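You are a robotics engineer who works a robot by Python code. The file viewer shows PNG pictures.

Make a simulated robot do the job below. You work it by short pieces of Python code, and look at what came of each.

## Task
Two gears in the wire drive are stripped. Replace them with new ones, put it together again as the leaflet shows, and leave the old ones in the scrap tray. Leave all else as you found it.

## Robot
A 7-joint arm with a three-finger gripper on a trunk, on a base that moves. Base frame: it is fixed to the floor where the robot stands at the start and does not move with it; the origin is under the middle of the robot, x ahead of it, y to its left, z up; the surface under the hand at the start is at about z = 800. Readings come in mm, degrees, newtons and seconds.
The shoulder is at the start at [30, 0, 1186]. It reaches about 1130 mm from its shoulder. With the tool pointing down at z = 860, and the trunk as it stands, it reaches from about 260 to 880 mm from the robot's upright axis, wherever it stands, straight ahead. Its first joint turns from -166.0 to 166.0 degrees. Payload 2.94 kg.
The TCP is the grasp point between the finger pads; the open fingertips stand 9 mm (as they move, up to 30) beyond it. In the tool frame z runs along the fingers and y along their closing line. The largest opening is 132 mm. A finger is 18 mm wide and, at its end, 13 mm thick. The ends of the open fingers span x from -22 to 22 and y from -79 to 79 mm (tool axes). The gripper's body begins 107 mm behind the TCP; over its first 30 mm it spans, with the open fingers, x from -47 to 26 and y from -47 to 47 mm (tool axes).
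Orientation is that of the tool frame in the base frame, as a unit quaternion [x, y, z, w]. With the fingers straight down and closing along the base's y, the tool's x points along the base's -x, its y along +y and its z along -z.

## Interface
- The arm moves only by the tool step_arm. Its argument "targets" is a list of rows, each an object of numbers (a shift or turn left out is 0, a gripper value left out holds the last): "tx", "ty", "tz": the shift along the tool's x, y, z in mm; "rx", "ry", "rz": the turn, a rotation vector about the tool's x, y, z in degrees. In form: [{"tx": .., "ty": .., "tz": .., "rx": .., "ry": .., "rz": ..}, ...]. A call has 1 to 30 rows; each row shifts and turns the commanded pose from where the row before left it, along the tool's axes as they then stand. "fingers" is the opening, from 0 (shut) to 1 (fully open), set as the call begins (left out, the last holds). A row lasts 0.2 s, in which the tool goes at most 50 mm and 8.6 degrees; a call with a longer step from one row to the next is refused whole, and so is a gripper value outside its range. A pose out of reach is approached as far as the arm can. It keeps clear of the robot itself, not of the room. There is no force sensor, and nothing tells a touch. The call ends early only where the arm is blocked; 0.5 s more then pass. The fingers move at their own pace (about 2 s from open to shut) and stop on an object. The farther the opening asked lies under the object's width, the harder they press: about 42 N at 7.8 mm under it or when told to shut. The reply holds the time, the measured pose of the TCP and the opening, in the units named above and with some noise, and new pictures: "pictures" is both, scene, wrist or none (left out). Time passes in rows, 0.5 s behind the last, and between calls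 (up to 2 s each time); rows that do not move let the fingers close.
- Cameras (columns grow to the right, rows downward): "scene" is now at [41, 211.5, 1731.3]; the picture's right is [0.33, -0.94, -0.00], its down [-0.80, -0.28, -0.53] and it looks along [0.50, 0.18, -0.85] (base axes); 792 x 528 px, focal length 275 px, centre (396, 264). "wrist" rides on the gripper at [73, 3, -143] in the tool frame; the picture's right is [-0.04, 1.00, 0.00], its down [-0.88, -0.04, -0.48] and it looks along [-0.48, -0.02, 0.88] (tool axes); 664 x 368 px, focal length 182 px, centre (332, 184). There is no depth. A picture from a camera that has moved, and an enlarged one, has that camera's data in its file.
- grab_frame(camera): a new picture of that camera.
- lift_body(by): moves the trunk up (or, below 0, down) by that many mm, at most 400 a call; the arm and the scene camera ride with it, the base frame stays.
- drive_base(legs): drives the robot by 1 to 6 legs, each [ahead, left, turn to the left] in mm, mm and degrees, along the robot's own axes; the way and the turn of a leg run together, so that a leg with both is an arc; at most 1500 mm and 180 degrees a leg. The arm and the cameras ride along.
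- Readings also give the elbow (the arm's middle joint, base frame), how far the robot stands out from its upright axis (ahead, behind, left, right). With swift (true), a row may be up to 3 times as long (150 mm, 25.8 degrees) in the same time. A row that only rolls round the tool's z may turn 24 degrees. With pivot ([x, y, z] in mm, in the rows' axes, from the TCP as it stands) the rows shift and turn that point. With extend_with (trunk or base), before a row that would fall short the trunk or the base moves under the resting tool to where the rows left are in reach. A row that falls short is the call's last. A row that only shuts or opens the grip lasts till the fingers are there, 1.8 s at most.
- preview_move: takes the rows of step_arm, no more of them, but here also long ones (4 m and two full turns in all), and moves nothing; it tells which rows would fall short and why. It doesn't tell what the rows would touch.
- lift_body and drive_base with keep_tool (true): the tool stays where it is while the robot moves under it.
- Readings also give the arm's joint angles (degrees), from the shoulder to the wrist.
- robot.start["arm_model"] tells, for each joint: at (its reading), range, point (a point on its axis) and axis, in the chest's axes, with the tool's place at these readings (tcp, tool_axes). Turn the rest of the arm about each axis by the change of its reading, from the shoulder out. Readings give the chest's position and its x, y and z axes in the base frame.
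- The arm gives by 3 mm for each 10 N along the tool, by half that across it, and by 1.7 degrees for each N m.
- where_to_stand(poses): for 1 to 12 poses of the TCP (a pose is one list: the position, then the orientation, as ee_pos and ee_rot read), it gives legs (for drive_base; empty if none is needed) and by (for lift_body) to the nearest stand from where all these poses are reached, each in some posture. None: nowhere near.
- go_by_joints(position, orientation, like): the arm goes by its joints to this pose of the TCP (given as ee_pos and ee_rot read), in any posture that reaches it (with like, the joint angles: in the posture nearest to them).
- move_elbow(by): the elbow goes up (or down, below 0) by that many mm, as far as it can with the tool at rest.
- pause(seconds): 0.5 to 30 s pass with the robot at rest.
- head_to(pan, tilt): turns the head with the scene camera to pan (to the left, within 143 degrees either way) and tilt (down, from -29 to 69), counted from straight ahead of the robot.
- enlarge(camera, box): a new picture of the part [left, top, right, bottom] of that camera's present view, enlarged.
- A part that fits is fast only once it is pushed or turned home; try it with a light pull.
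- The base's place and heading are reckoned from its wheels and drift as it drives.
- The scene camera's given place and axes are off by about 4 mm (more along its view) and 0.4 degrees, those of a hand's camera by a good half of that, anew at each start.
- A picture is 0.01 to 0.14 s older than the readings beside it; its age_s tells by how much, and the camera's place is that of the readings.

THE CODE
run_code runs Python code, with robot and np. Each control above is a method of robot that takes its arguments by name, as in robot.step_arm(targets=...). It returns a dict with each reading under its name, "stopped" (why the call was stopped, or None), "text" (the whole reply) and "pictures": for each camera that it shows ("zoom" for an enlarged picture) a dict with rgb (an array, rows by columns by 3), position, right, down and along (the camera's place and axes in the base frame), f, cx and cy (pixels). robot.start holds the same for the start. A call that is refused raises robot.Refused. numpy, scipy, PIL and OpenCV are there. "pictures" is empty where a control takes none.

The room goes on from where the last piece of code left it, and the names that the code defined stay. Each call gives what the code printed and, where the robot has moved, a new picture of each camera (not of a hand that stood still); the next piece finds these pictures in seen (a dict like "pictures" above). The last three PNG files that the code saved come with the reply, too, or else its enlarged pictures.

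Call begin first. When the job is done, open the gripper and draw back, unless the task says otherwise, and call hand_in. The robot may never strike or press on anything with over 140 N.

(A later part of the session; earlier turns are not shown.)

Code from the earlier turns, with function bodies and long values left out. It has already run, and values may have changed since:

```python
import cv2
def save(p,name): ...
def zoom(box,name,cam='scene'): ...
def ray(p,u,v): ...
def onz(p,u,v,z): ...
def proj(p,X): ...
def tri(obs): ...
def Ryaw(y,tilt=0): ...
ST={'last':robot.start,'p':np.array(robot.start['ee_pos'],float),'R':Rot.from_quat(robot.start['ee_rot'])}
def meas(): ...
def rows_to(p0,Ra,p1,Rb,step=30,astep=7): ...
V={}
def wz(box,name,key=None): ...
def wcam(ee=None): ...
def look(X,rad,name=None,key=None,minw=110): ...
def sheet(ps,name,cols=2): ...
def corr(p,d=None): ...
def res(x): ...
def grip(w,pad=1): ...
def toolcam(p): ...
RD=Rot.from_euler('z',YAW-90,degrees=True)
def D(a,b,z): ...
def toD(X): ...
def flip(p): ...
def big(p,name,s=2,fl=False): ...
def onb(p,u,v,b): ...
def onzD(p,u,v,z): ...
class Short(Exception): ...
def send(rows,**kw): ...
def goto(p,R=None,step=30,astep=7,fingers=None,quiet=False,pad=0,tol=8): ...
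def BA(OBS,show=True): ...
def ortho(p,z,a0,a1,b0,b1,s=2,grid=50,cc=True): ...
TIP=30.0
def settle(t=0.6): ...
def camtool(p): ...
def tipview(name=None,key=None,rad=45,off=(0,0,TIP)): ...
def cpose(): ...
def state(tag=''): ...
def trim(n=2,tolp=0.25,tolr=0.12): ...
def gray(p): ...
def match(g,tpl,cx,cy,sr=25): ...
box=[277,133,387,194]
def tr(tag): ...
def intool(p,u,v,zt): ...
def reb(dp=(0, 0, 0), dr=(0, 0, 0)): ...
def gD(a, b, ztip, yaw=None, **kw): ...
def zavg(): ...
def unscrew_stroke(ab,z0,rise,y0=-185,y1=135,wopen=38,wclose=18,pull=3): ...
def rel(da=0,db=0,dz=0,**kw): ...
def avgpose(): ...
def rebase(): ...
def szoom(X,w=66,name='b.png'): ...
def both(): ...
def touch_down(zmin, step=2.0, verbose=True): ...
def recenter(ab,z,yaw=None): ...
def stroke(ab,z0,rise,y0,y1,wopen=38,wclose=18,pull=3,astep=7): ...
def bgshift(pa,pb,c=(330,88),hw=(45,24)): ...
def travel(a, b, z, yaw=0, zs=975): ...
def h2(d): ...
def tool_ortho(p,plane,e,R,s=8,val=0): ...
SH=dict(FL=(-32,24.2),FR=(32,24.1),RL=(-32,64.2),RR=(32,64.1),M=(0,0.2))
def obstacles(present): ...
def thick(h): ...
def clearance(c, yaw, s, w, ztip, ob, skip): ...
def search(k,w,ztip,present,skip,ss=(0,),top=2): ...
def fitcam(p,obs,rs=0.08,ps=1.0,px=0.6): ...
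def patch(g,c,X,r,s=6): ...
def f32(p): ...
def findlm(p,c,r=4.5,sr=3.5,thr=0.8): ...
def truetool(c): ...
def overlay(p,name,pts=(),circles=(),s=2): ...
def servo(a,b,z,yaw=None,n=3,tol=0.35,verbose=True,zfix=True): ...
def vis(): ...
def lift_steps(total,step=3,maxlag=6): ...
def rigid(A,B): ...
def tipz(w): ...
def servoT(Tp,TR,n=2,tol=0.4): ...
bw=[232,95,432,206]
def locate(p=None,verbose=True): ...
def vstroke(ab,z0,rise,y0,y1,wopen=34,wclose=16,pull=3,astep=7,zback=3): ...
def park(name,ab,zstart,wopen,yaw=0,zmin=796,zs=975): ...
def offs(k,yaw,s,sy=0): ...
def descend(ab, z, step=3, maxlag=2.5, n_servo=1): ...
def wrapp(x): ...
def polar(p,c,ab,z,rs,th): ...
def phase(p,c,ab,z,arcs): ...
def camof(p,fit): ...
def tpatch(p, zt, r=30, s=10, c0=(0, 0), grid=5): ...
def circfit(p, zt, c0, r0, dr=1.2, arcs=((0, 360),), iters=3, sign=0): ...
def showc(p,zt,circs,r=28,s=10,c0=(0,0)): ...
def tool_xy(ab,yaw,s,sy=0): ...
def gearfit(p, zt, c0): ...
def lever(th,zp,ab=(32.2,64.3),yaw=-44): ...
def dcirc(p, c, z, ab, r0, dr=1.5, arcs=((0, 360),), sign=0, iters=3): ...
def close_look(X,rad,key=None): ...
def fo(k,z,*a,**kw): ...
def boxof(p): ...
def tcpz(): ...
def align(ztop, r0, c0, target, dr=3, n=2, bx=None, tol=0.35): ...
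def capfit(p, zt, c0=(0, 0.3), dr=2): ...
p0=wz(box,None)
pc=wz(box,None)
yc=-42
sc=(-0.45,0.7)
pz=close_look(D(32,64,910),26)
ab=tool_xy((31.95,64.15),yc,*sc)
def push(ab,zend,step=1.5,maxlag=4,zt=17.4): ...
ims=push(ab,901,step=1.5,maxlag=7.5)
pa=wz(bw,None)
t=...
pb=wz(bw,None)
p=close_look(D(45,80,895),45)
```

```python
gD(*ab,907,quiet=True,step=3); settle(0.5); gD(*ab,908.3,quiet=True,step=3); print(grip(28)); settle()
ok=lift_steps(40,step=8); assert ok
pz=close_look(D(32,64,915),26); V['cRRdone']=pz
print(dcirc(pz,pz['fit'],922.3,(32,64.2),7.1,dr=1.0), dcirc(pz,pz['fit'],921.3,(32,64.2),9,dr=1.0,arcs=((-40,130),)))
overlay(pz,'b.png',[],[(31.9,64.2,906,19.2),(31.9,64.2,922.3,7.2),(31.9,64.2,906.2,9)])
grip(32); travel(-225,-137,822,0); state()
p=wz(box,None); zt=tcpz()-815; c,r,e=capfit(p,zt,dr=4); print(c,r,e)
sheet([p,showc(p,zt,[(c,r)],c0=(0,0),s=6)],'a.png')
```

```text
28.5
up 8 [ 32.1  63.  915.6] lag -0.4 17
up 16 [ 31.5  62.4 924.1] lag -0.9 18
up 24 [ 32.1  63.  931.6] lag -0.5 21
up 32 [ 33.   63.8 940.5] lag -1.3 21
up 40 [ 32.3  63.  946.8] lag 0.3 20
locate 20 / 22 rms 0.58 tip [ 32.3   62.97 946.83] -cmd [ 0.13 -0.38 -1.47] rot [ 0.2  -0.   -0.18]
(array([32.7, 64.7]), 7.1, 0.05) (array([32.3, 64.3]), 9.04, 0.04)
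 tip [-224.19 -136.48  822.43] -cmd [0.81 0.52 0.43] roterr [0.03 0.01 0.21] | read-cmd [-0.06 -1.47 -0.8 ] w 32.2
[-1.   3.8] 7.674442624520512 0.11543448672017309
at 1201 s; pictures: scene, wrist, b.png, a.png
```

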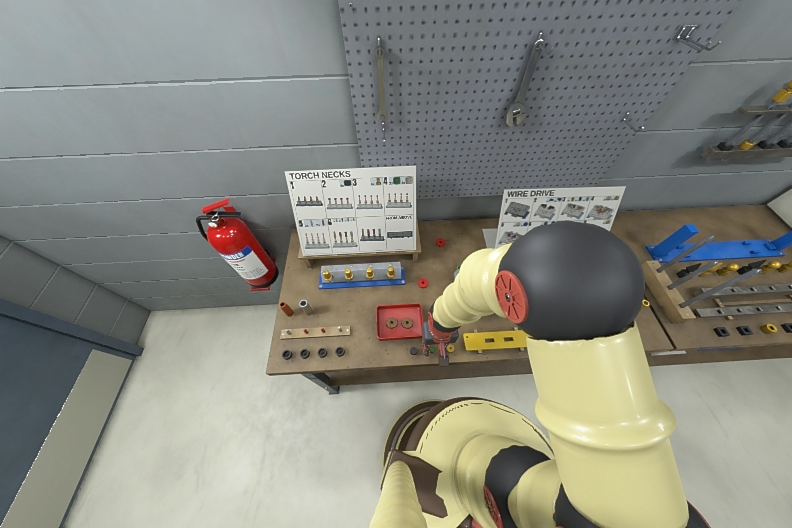

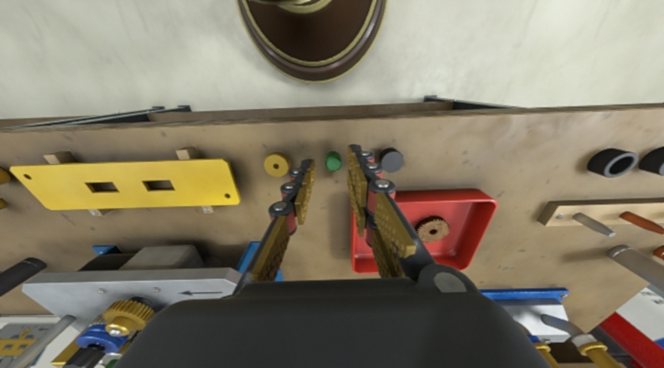

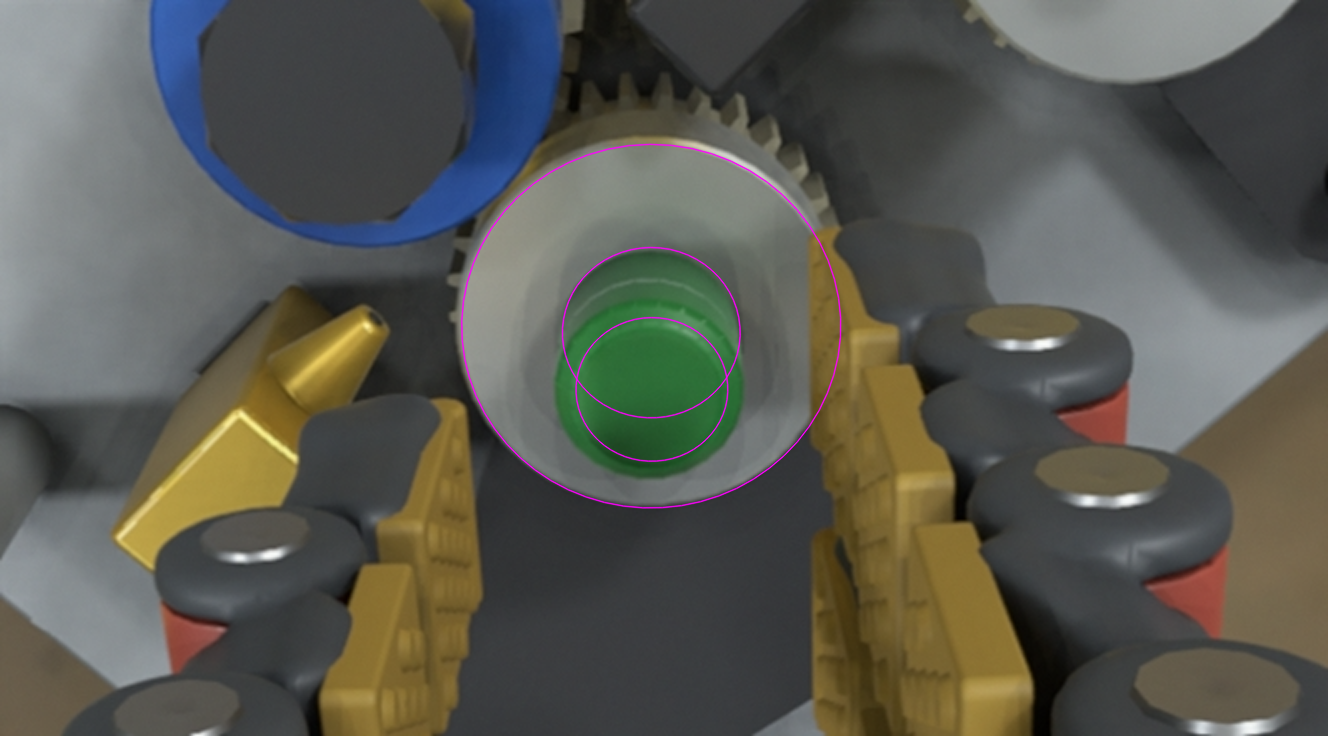

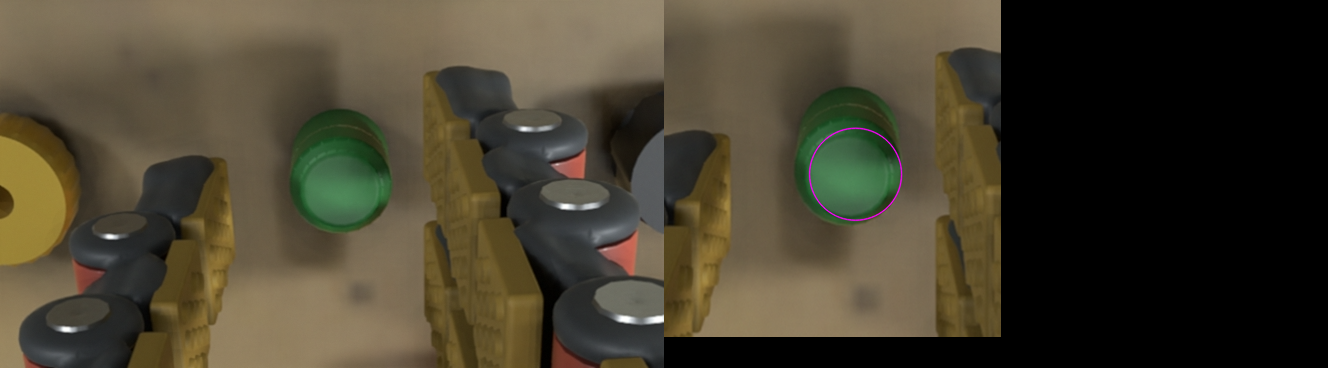

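```python
rebase(); goto(ST['p']+ST['R'].apply([-0.5,2.2,0]),quiet=True,step=5); settle(0.5)
for z in [810,802]:
  gD(*toD(ST['p'])[:2],z,quiet=True,step=5); settle(0.5)
  for i in range(2):
    p=wz(box,None); zt=(ST['p'][2]+tcpz())/2-815; c,r,e=capfit(p,zt,dr=2); print(z,c,r,e,zt)
    d=c-[0,0.5]
    if np.linalg.norm(d)<0.6: break
    assert abs(r-9)<0.8
    goto(ST['p']+ST['R'].apply([d[0],d[1],0]),quiet=True,step=5,pad=1); settle(0.5)
p0=wz(box,None)
print(grip(9)); settle(); pa=wz(box,None); state()
rel(dz=15,step=5); settle(); pb=wz(box,None); rel(dz=40,step=12); settle(); pc2=wz(box,None)
for p in [p0,pa,pb,pc2]:
    with np.printoptions(precision=2): print(capfit(p,zt,dr=1.2),circfit(p,zt-1,(0,0.3),7,dr=0.8))
sheet([p0,pa,pc2,pc],'a.png')
```

```text
810 [0.6 0.4] 8.494194332521959 0.1513156275463654 24.540875525236288
810 [1.6 1. ] 9.281608661886752 0.21519693431815767 24.53673331533105
802 [-1.8 -0.2] 8.34120091149118 0.15135862206338047 17.282071773975645
802 [-0.5  0.1] 8.02132792944146 0.12455975866410629 16.62106368276841
Traceback (most recent call last):
  File "code124", line 8, in <module>
    assert abs(r-9)<0.8
           ^^^^^^^^^^^^
AssertionError
at 1209 s; pictures: scene, wrist, 2720_zoom.png, 2726_zoom.png, 2730_zoom.png
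```

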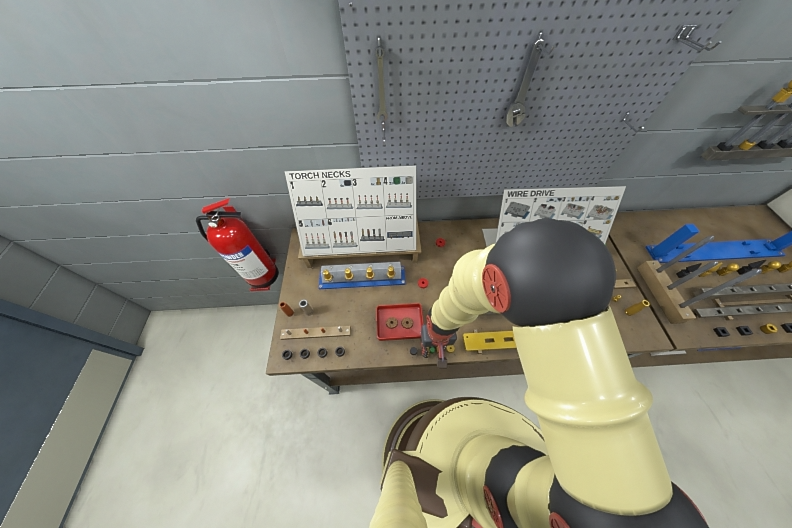

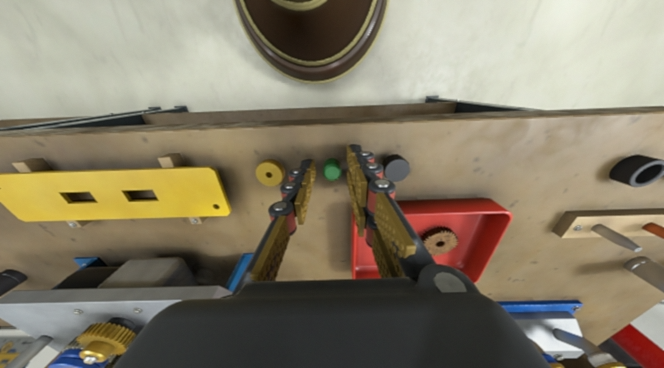

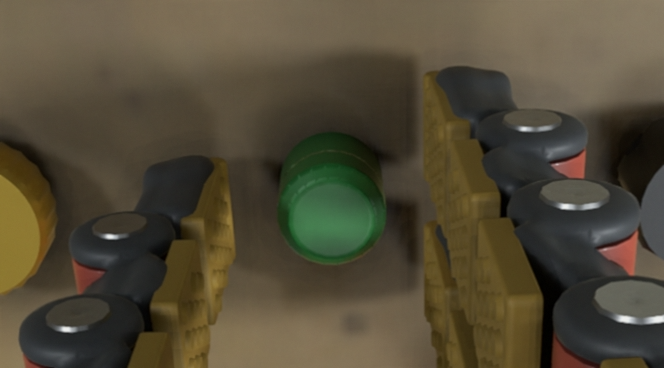

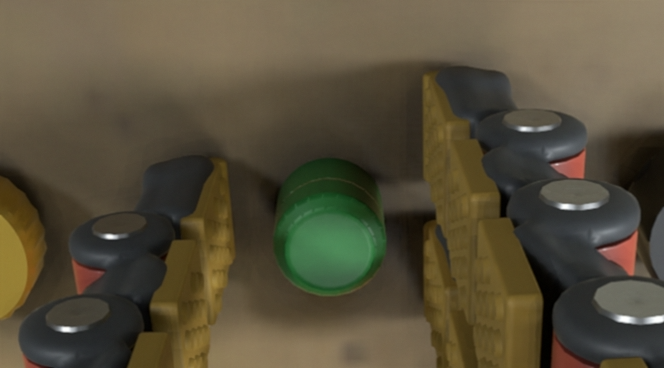

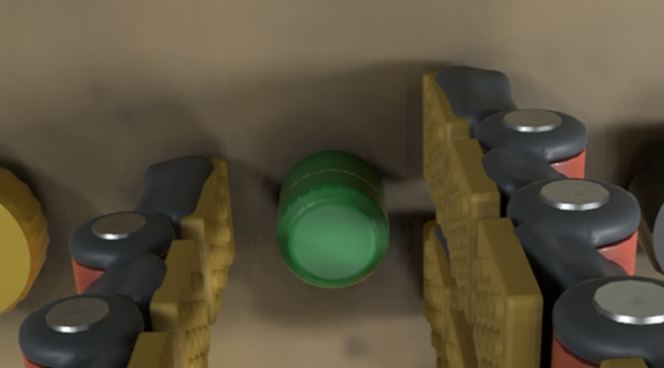

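```python
def capfit(p,zt,c0=(0,0.3),dr=2):
    im=np.asarray(p['rgb']).astype('float32'); g=(im[...,1]-0.5*im[...,0]-0.5*im[...,2]-8)/(im.sum(2)/3+15)
    q=dict(p); q['rgb']=np.repeat((np.clip(g,0,0.25)*1000)[...,None],3,2).astype('uint8')
    return circfit(q,zt,c0,9.0,dr=dr,arcs=((95,265),),sign=-1)
with np.printoptions(precision=2):
  print('ref',capfit(pc,17.4))
  for i in range(3):
    p=wz(box,None); zt=17.2; c,r,e=capfit(p,zt,dr=2.5); print(c,r,e,zt)
    d=c-[0,0.6]
    if np.linalg.norm(d)<0.6 or i==2: break
    goto(ST['p']+ST['R'].apply([d[0]*0.8,d[1]*0.8,0]),quiet=True,step=5,pad=1); settle(0.5)
p0=wz(box,None)
print(grip(9)); settle(); pa=wz(box,None); state()
rel(dz=15,step=5); settle(); pb=wz(box,None); rel(dz=40,step=12); settle(); pc2=wz(box,None)
for p in [p0,pa,pb,pc2]:
    with np.printoptions(precision=2): print(capfit(p,zt,dr=1.2))
sheet([p0,pa,pc2,pc],'a.png')
```

```text
ref (array([-0.34,  0.78]), np.float64(8.944843890470256), 0.02985215660974916)
[-1.02  1.12] 8.980202212781299 0.04976566024041951 17.2
[-0.02  0.69] 9.078194277958227 0.05034994049646713 17.2
16.8
 tip [-225.45 -136.82  801.46] -cmd [ 1.36 -0.33 -0.55] roterr [-0.15 -0.15 -0.08] | read-cmd [-0.13 -1.23 -0.  ] w 16.8
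(array([-0. ,  0.7]), np.float64(9.079018819442142), 0.050212318574399006)
(array([0.26, 0.66]), np.float64(9.044641842260111), 0.05848783871059737)
(array([0.33, 0.66]), np.float64(9.069072246551444), 0.07466382920237358)
(array([0.35, 0.68]), np.float64(9.12662507626241), 0.10041324798667794)
at 1215 s; pictures: scene, wrist, a.png
```

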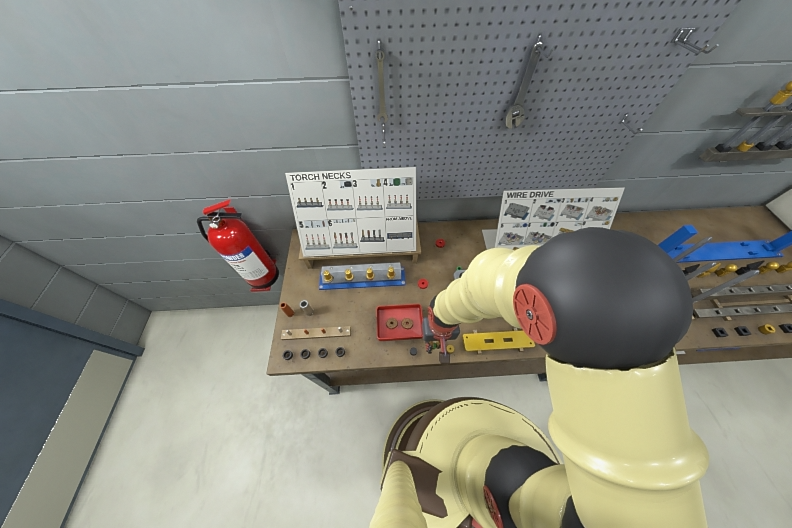

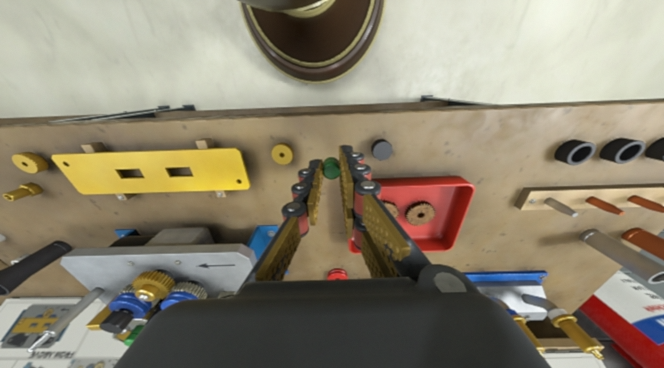

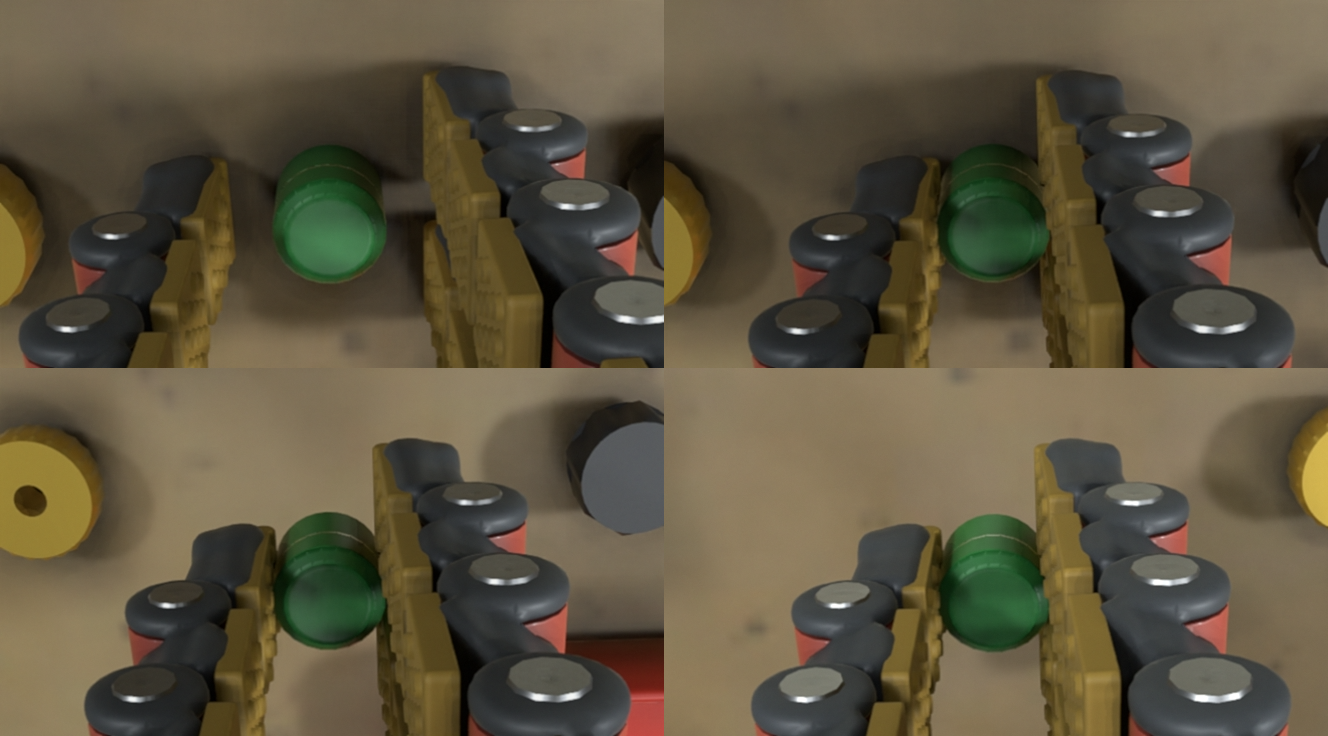

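```python
yc=24; sc=(0.5,0.67); ab=tool_xy((-32,64.3),yc,*sc)
travel(*ab,951,yc); p,t=servo(*ab,951,n=2)
pz=close_look(D(-32,64,910),26); r1=dcirc(pz,pz['fit'],914.8,(-32,64.3),3.2,dr=1.0); print(r1)
overlay(pz,'a.png',[],[(-32,64.3,906,19.2),(-32,64.3,914.8,3.2),(-32,64.3,913,5)])
```

```text
servo 22 err [-0.74 -0.03 -0.32] rot [-0.2  -0.02  0.02]
servo 20 err [ 0.72 -0.68  0.09] rot [-0.25  0.04  0.02]
servo 21 err [ 0.2  -0.31  0.39] rot [-0.19  0.02 -0.02]
locate 21 / 22 rms 0.85 tip [-31.39  64.72 951.38] -cmd [ 0.2  -0.31  0.38] rot [-0.19  0.02 -0.02]
(array([-31.3,  64.5]), 3.34, 0.13)
at 1224 s; pictures: scene, wrist, a.png
```

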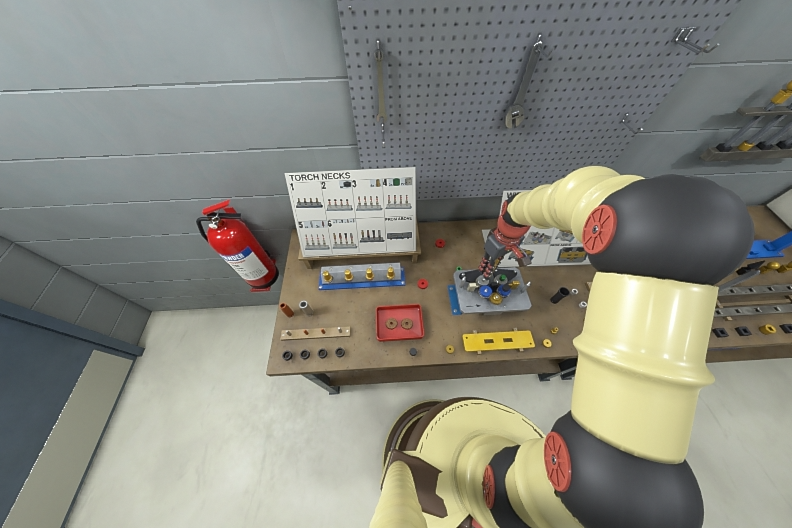

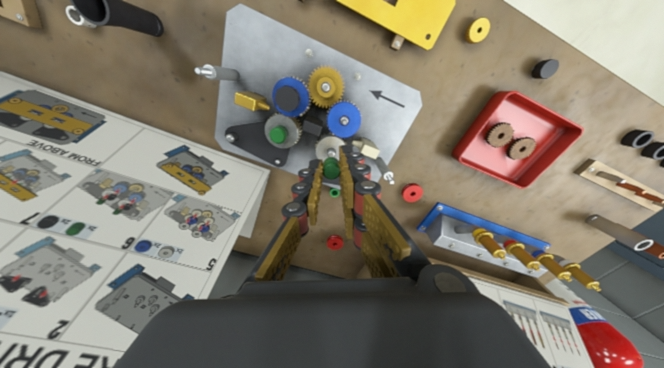

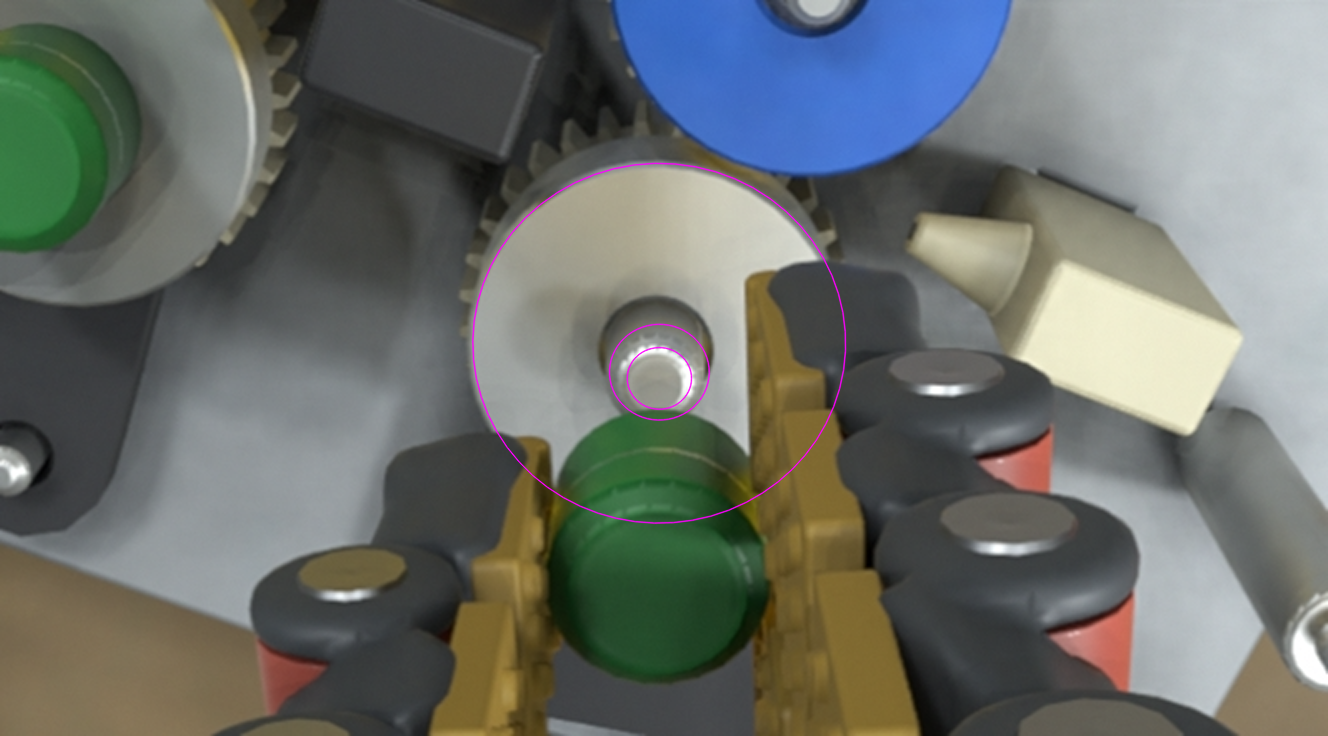

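```python
ab=tool_xy((-31.65,64.55),yc,*sc)
gD(*ab,921,quiet=True,step=6); servo(*ab,921,n=3)
ims=push(ab,906.5,maxlag=3,zt=17)
sheet([ims[0],ims[len(ims)//2],ims[-1]],'a.png')
```

```text
servo 16 err [ 0.74 -0.99 -0.43] rot [-0.26  0.02 -0.01]
servo 18 err [ 0.45 -0.19  0.36] rot [-0.22  0.01 -0.01]
servo 18 err [-0.1   0.15  0.67] rot [-0.2 -0.  -0. ]
cmd 919.5 act 920.5 err [-0.6   0.5   0.96] 18 cap [0.44 0.59] 9.1
cmd 918.0 act 918.6 err [-0.17  0.04  0.6 ] 17 cap [0.41 0.58] 9.07
cmd 916.5 act 916.1 err [ 0.04 -0.55 -0.45] 16 cap [0.37 0.57] 9.05
cmd 915.0 act 915.2 err [ 0.07 -0.02  0.21] 16 cap [0.41 0.56] 9.07
cmd 913.5 act 913.1 err [-0.29 -0.3  -0.44] 15 cap [0.42 0.57] 9.08
cmd 912.0 act 913.0 err [-0.16 -0.35  0.96] 15 cap [0.38 0.58] 9.07
cmd 910.5 act 911.9 err [-0.65 -0.82  1.37] 16 cap [0.38 0.58] 9.07
cmd 909.0 act 909.6 err [-0.38 -0.62  0.58] 15 cap [0.45 0.61] 9.15
cmd 907.5 act 908.2 err [-0.29 -0.72  0.7 ] 15 cap [0.41 0.63] 9.13
cmd 906.5 act 907.8 err [-0.26 -0.78  1.28] 15 cap [0.38 0.63] 9.09
at 1233 s; pictures: scene, wrist, a.png
```

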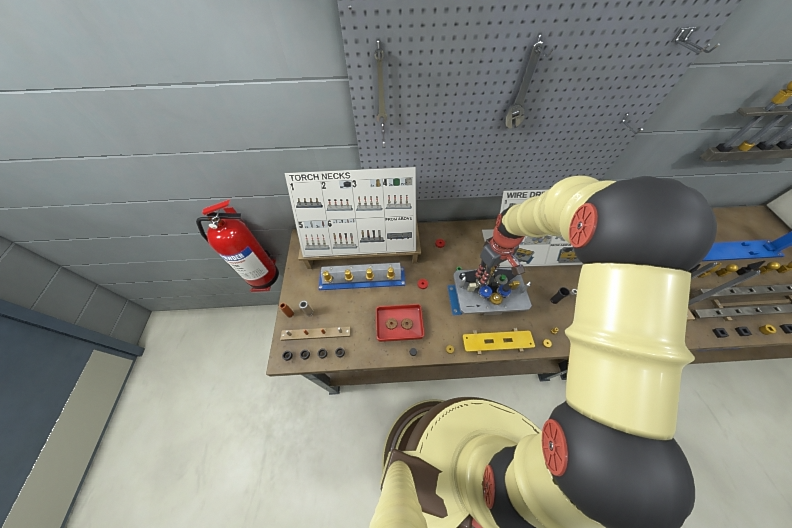

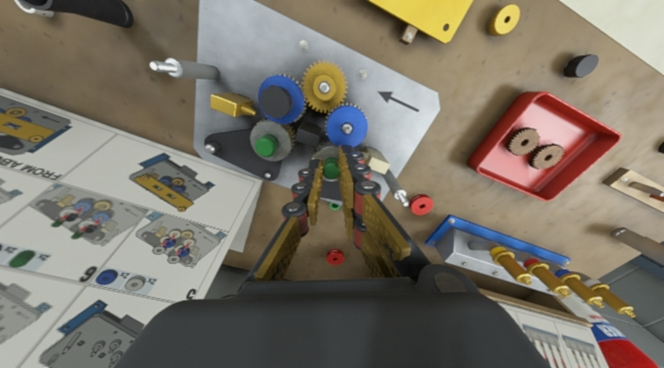

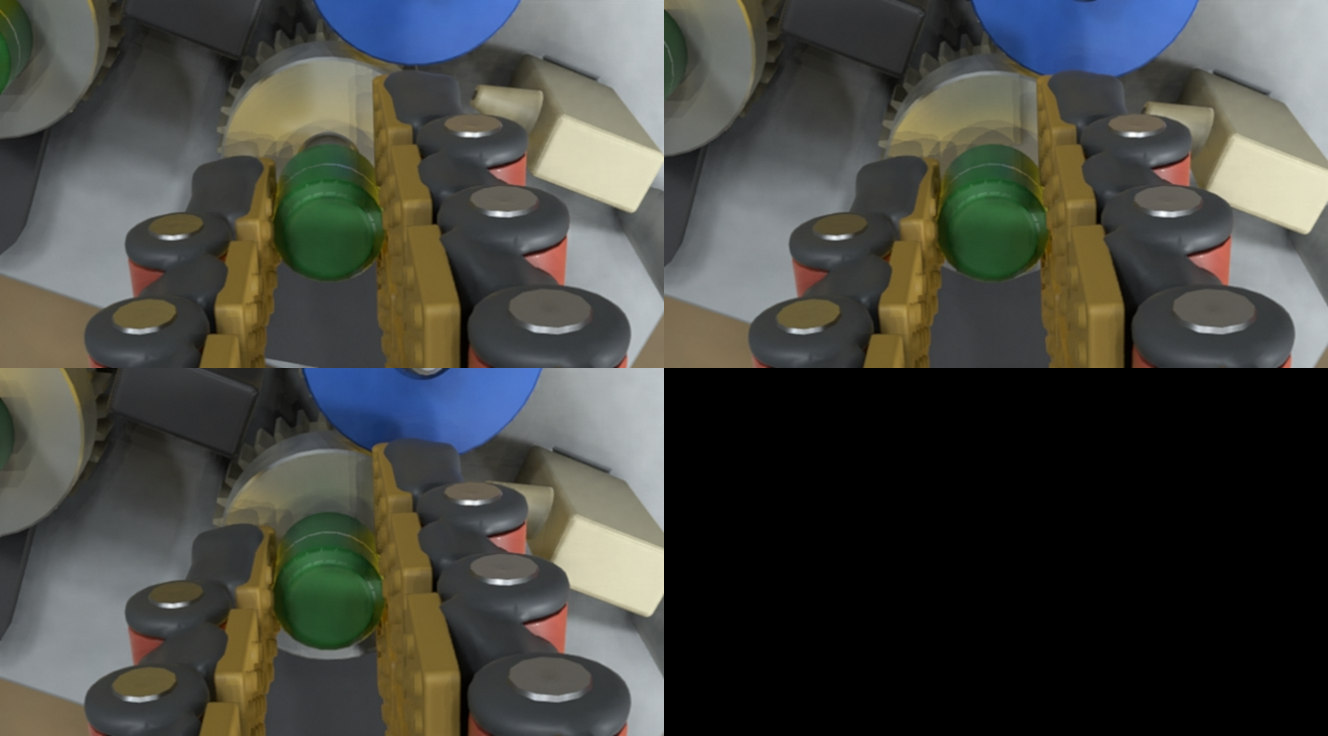

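```python
ims=push(ab,900.5,step=1.5,maxlag=7.5,zt=17)
gD(*ab,907.5,quiet=True,step=3); settle(0.5); t,p=vis(); print('rest',t); pa=wz(bw,None); qa=wz(box,None)
for dz in [1.5,1.5]:
    rel(dz=dz); settle(0.5); t,p=vis(); print('pull cmd',ST['p'][2]-TIP,'act',t)
pb=wz(bw,None); qb=wz(box,None)
sheet([pa,pb,qa,qb],'a.png')
```

```text
cmd 905.0 act 907.1 err [-0.17 -0.74  2.1 ] 15 cap [0.39 0.62] 9.1
cmd 903.5 act 907.1 err [-0.16 -0.68  3.58] 15 cap [0.4  0.62] 9.09
cmd 902.0 act 907.1 err [-0.16 -0.69  5.13] 16 cap [0.41 0.62] 9.1
cmd 900.5 act 907.1 err [-0.21 -0.68  6.61] 16 cap [0.38 0.62] 9.08
rest [-31.8  64.9 907.6]
pull cmd 908.9999999999999 act [-31.8  64.9 907.7]
pull cmd 910.4999999999999 act [-31.8  64.9 908.9]
at 1238 s; pictures: scene, wrist, a.png
```

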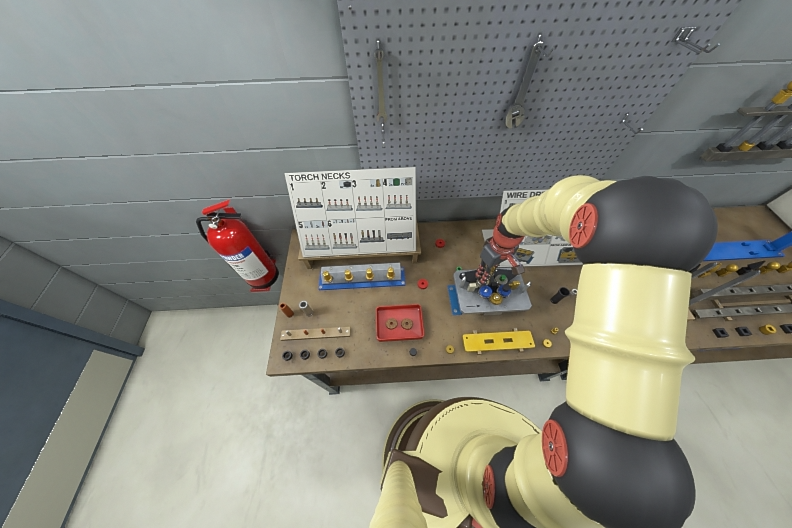

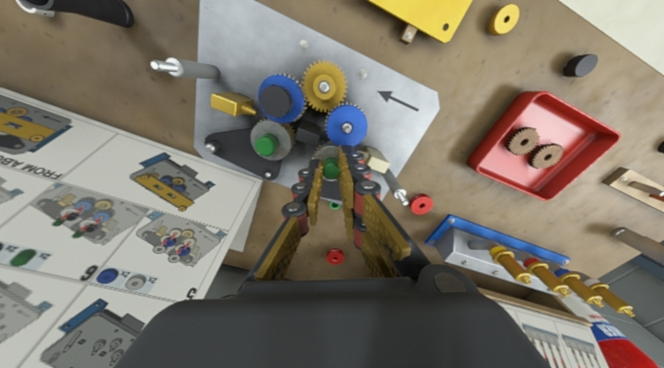

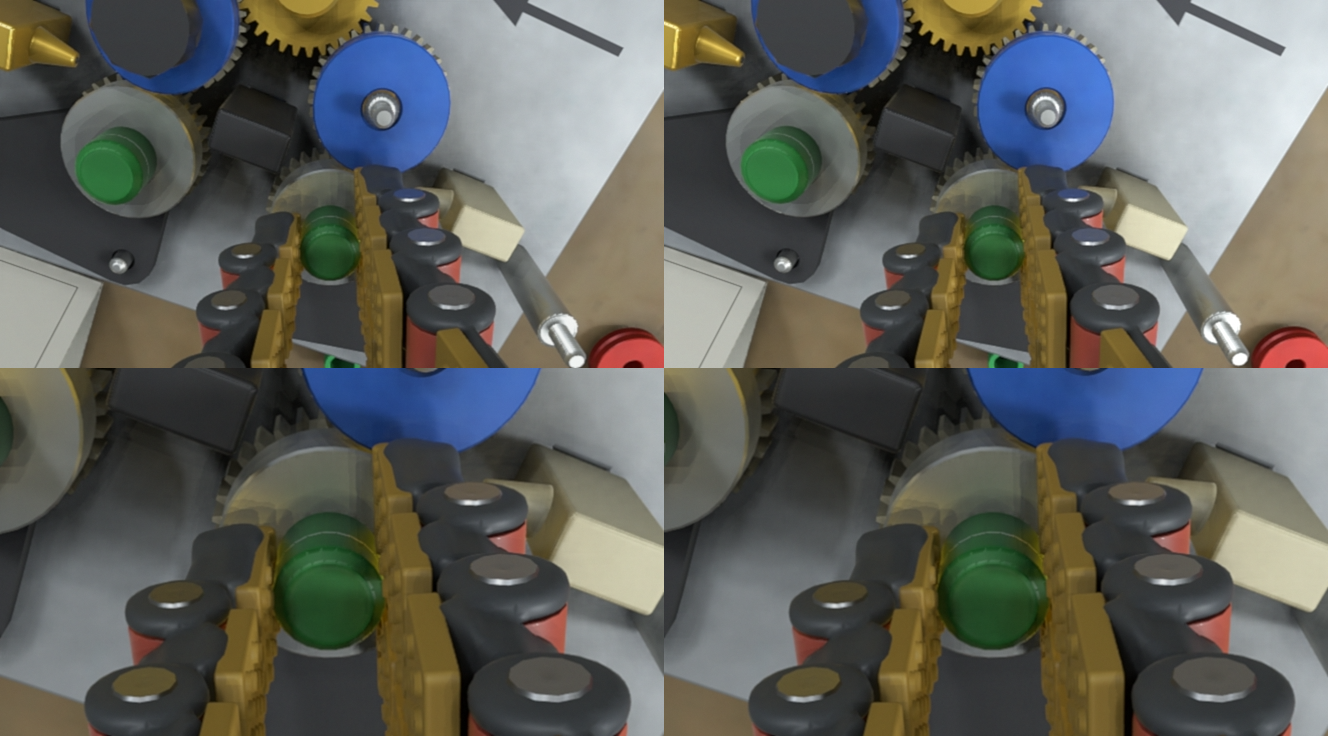

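```python
rel(dz=1.5); settle(0.5); t,p=vis(); print('pull cmd',ST['p'][2]-TIP,'act',t); qc=wz(box,None)
def pshift(a,b,r):
    x0,y0,x1,y1=r; A=cv2.cvtColor(np.asarray(a['rgb']).astype('uint8'),cv2.COLOR_RGB2GRAY).astype('float32'); B=cv2.cvtColor(np.asarray(b['rgb']).astype('uint8'),cv2.COLOR_RGB2GRAY).astype('float32')
    m=14; X0,Y0=max(x0-m,0),max(y0-m,0); res=cv2.matchTemplate(B[Y0:y1+m,X0:x1+m],A[y0:y1,x0:x1],cv2.TM_CCOEFF_NORMED); j,i=np.unravel_index(res.argmax(),res.shape)
    def sub(v,k): return 0 if k==0 or k==len(v)-1 else 0.5*(v[k-1]-v[k+1])/(v[k-1]-2*v[k]+v[k+1])
    return round(float(i+sub(res[j],i)+X0-x0),2),round(float(j+sub(res[:,i],j)+Y0-y0),2),round(float(res.max()),2)
for nm,r in [('grey roll+gear',(220,65,310,140)),('left guide',(535,90,640,240)),('centre guide',(120,20,250,80))]: print(nm,pshift(qa,qb,r),pshift(qa,qc,r))
gD(*ab,904,quiet=True,step=2); settle(0.5); print(vis()[0]); gD(*ab,907.5,quiet=True,step=3); print(grip(28)); settle()
ok=lift_steps(40,step=8); assert ok
pz=close_look(D(-32,64,915),26); V['cRLdone']=pz
overlay(pz,'b.png',[],[(-31.8,64.3,906,19.2),(-31.8,64.3,922.3,7.2),(-31.8,64.3,906.2,9)])
sheet([qa,qc],'a.png')
```

```text
pull cmd 911.9999999999999 act [-31.7  64.8 910.7]
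grey roll+gear (-0.09, -0.18, 0.99) (-0.21, -0.32, 0.98)
left guide (-0.98, -2.13, 1.0) (-3.69, -5.81, 0.98)
centre guide (0.93, -1.93, 0.98) (1.73, -4.85, 0.97)
[-32.   64.9 907.8]
28.0
up 8 [-31.7  64.2 915.8] lag 0.5 14
up 16 [-32.2  63.9 924.2] lag 0.1 18
up 24 [-32.5  64.8 932.8] lag -0.5 16
up 32 [-32.1  64.1 940.1] lag 0.1 18
up 40 [-31.6  65.  948.2] lag 0.1 21
locate 21 / 22 rms 0.74 tip [-31.64  65.03 948.18] -cmd [-0.4  -0.25  0.68] rot [-0.05 -0.02  0.06]
at 1246 s; pictures: scene, wrist, b.png, a.png
```

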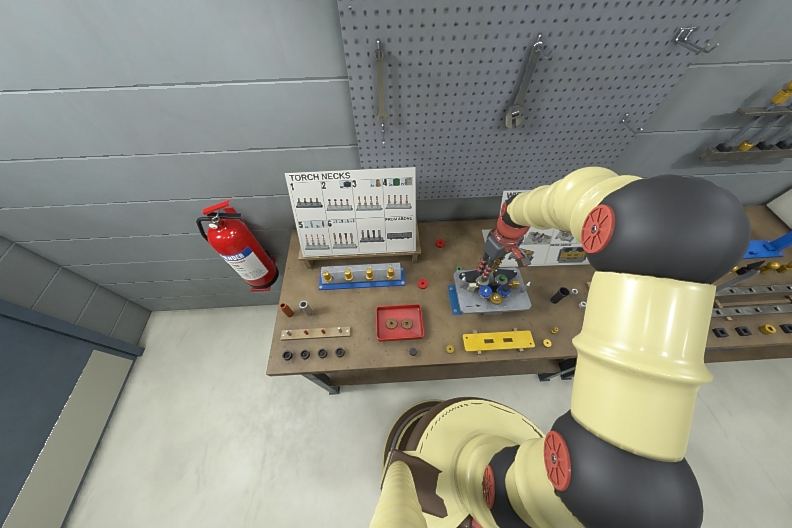

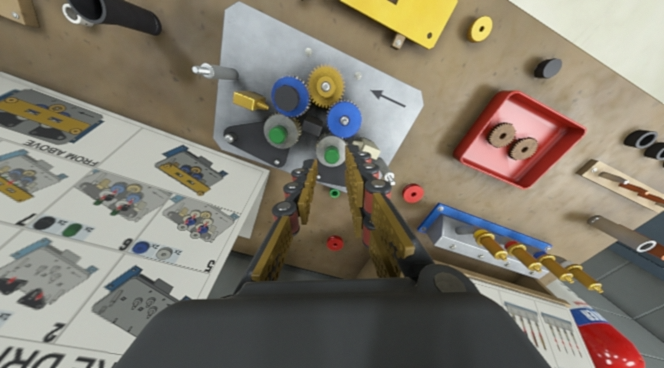

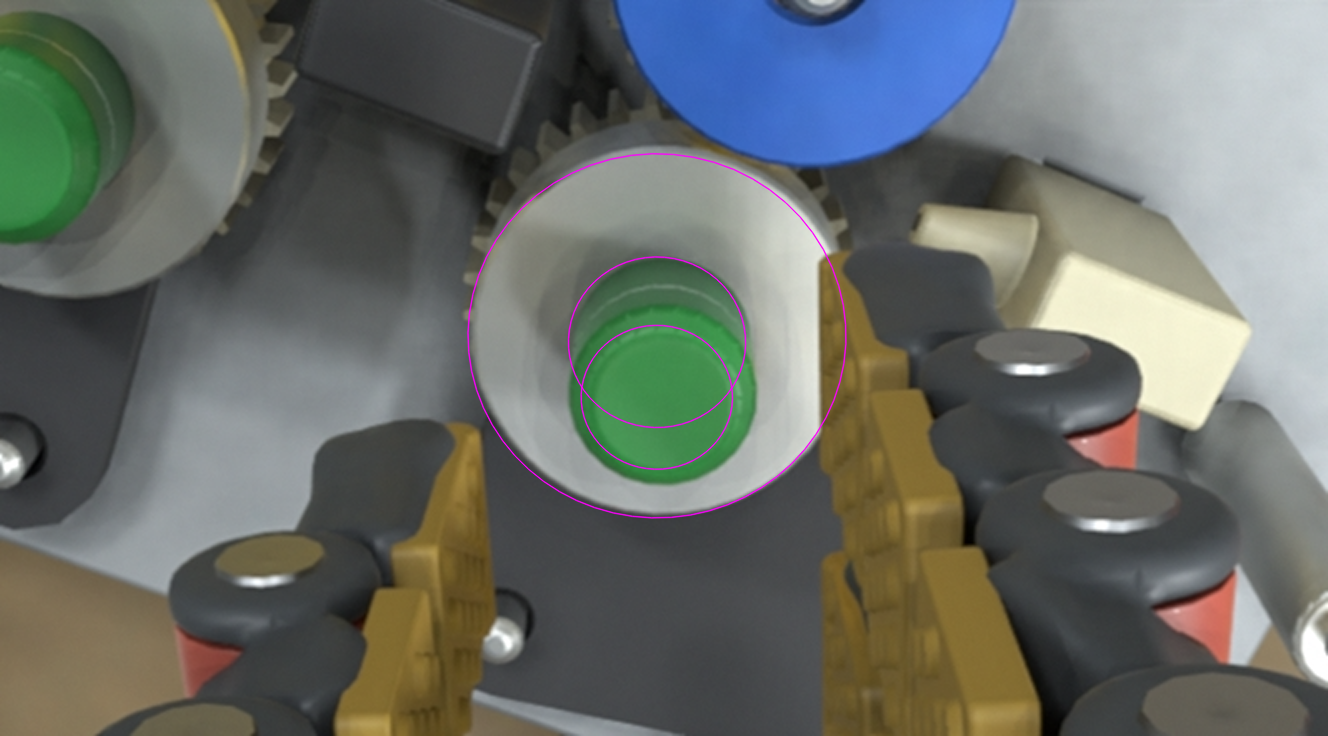

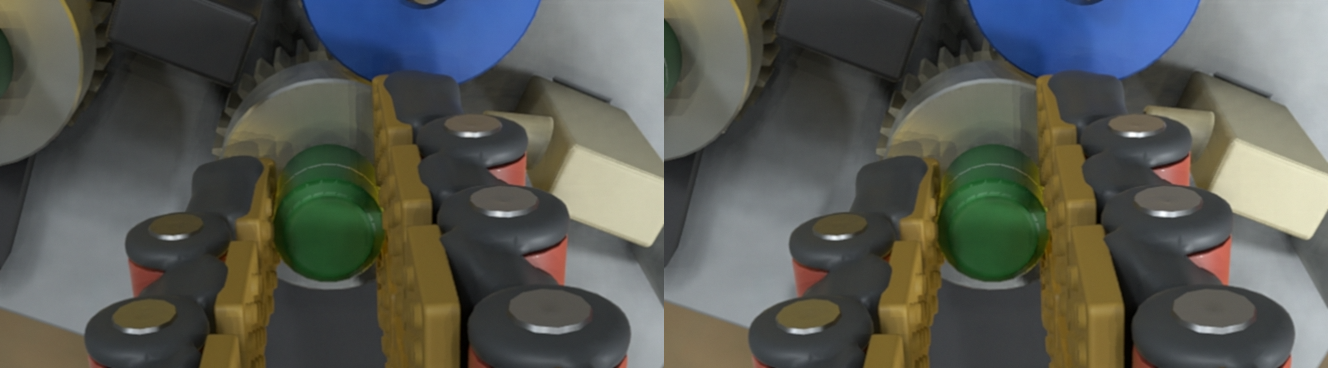

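```python
grip(36); travel(-287,-138,825,0); state()
p=wz(box,None); zt=tcpz()-815.5; c,r,e=circfit(p,zt,(0,0),11.8,dr=3.5,arcs=((90,270),)); print(c,r,e)
sheet([p,showc(p,zt,[(c,r)],c0=(0,0),s=6),V['cFLheld'],V['cFLpark0']],'a.png')
for k in ['cFLheld','cFLpark0']: print(k,toD(V[k]['ee'][0]),circfit(V[k],22,(0,0),11.8,dr=2,arcs=((90,270),)))
pres=['gFL','gFR','gRL','gRR','gM','rFR','cFR','rRL','rFL','rRR','cRR','cRL']
for w,z in [(24,916.3),(34,915.5)]:
    print(w,[(y,round(float(clearance(SH['FL'],y,0,w,z,obstacles(pres),['cFL','shaftFL'])[0]),1)) for y in range(-170,150,20)])
```

```text
tip [-288.48 -136.42  826.71] -cmd [-1.48  1.58  1.71] roterr [ 0.09  0.02 -0.1 ] | read-cmd [-1.72 -0.55  2.1 ] w 36.1
[-0.3  0.2] 11.755900771257195 0.062217594804462095
cFLheld [-32.2  23.6 966.9] (array([-0.3,  0.4]), np.float64(11.712185439568856), 0.07004360179473412)
cFLpark0 [-288.  -137.9  838.2] (array([-0.5,  1. ]), np.float64(11.663544050268964), 0.03949260262453702)
24 [(-170, 8.3), (-150, 2.8), (-130, -3.1), (-110, 3.0), (-90, 5.8), (-70, 3.0), (-50, -3.1), (-30, 2.8), (-10, 8.3), (10, 16.1), (30, 15.8), (50, 7.8), (70, 3.7), (90, 5.5), (110, 3.7), (130, 7.8)]
34 [(-170, 10.4), (-150, 2.8), (-130, -6.1), (-110, -2.1), (-90, 0.9), (-70, -2.1), (-50, -6.1), (-30, 2.8), (-10, 10.4), (10, 20.0), (30, 15.8), (50, 6.9), (70, -1.0), (90, 0.3), (110, -1.0), (130, 6.9)]
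at 1253 s; pictures: scene, wrist, a.png
```

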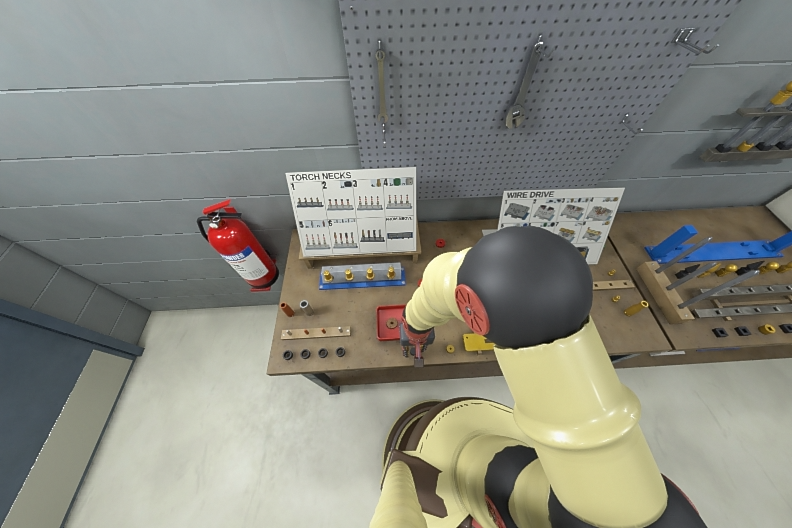

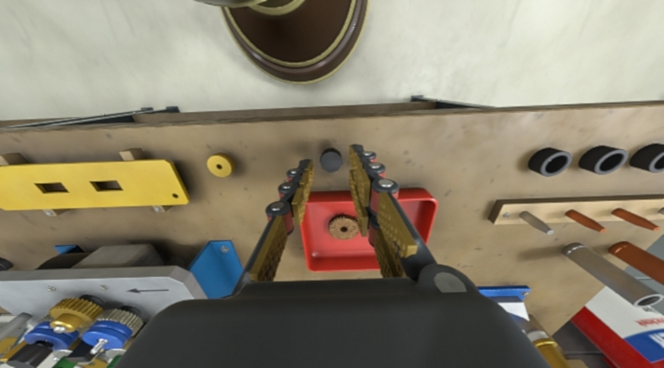

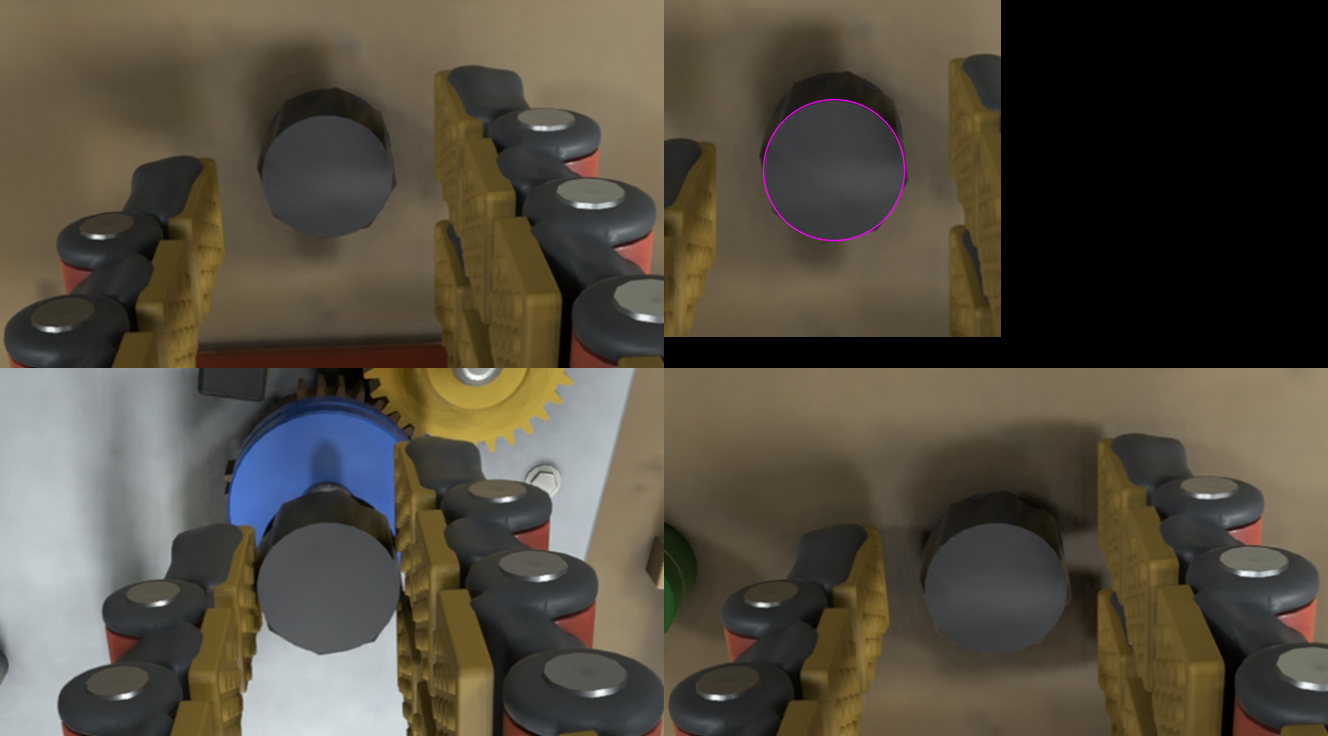

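```python
def knobfit(p,zt,c0=(0,0.4),dr=1.5): return circfit(p,zt,c0,11.7,dr=dr,arcs=((90,270),))
rebase(); gD(*toD(ST['p'])[:2],807.3,quiet=True,step=5); settle(0.5)
with np.printoptions(precision=2):
  for i in range(3):
    p=wz(box,None); zt=(ST['p'][2]+tcpz())/2-815.5; c,r,e=knobfit(p,zt,dr=2.5); print(c,r,e,zt)
    d=c-[0,0.4]
    if np.linalg.norm(d)<0.5 or i==2: break
    goto(ST['p']+ST['R'].apply([d[0]*0.8,d[1]*0.8,0]),quiet=True,step=5,pad=1); settle(0.5)
p0=wz(box,None)
print(grip(16)); settle(); pa=wz(box,None); state()
rel(dz=15,step=5); settle(); pb=wz(box,None); rel(dz=40,step=12); settle(); pc=wz(box,None)
for p in [p0,pa,pb,pc,V['cFLheld']]:
    with np.printoptions(precision=2): print(knobfit(p,zt))
sk=knobfit(pc,zt)[0]; ztk=zt
print(np.round([clearance(SH['FL'],y,0,w,916,obstacles(pres),['cFL','shaftFL'])[0] for w in (24,32) for y in (138,-22)],1))
ab=tool_xy(SH['FL'],138,*sk)
gD(*toD(ST['p'])[:2],975,quiet=True); travel(*ab,955,138); servo(*ab,955,n=2)
pz=close_look(D(-32,24,910),26); print(dcirc(pz,pz['fit'],916,SH['FL'],2.2,dr=0.8))
overlay(pz,'b.png',[],[(-32,24.2,906,19.1),(-32,24.2,916,2.2),(-32,24.2,908,3)])
sheet([p0,pa,pc,V['cFLheld']],'a.png'); print(ST['last']['text'])
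```

```text
[-0.41  0.86] 11.647660163916777 0.049062360731016774 21.739989823119004
[0.82 0.4 ] 11.641933795646631 0.04689984810278158 21.091029635226505
[-0.23 -0.24] 11.710744048166392 0.0495391300444421 22.11703086436478
23.7
 tip [-288.02 -136.31  806.75] -cmd [ 0.95  1.38 -0.55] roterr [ 0.26 -0.12 -0.05] | read-cmd [-0.07  1.53 -0.1 ] w 23.7
(array([-0.29, -0.23]), np.float64(11.66800371334005), 0.04694412630145184)
(array([-0.29,  0.34]), np.float64(11.987874705699138), 0.07265492033389709)
(array([-0.17,  0.35]), np.float64(12.132561741377046), 0.10093469774231245)
(array([-0.21,  0.42]), np.float64(12.155873265749848), 0.06872261143917768)
(array([-0.35,  0.44]), np.float64(11.71630825348155), 0.06566012854697068)
[11.   5.3 10.9  5.3]
servo 11 err [ 0.73  1.98 -0.62] rot [-0.11  0.15  0.01]
servo 12 err [-0.13  0.03 -0.31] rot [-0.05  0.15 -0.03]
locate 12 / 16 rms 0.76 tip [-32.3   24.65 954.69] -cmd [-0.13  0.02 -0.31] rot [-0.05  0.15 -0.03]
(array([-32.3,  24.2]), 2.29, 0.1)
clock: 1271.3
ee_pos: [529.4, 76.5, 983.7]
ee_rot: [0.987, -0.163, 0.001, -0.001]
width: 23.7
joint angles: [-8.6, 7.3, 34.2, 99.7, 0.2, 38.6, -152.8]
elbow: [234.3, 31.2, 1550.0]
trunk travel left (down, up): [-254.0, 286.0]
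robot x, y, heading: [1.5, -0.5, 0.1]
stands out: [621.0, 270.0, 300.0, 270.0]
chest position: [5.4, 2.7, 1188.9]
chest axes: [[1.0, 0.0, -0.0042], [0.0, 1.0, -0.0015], [0.0042, 0.0015, 1.0]]
head pan, tilt: [19.3, 57.9]
at 1271 s; pictures: scene, wrist, b.png, a.png
```

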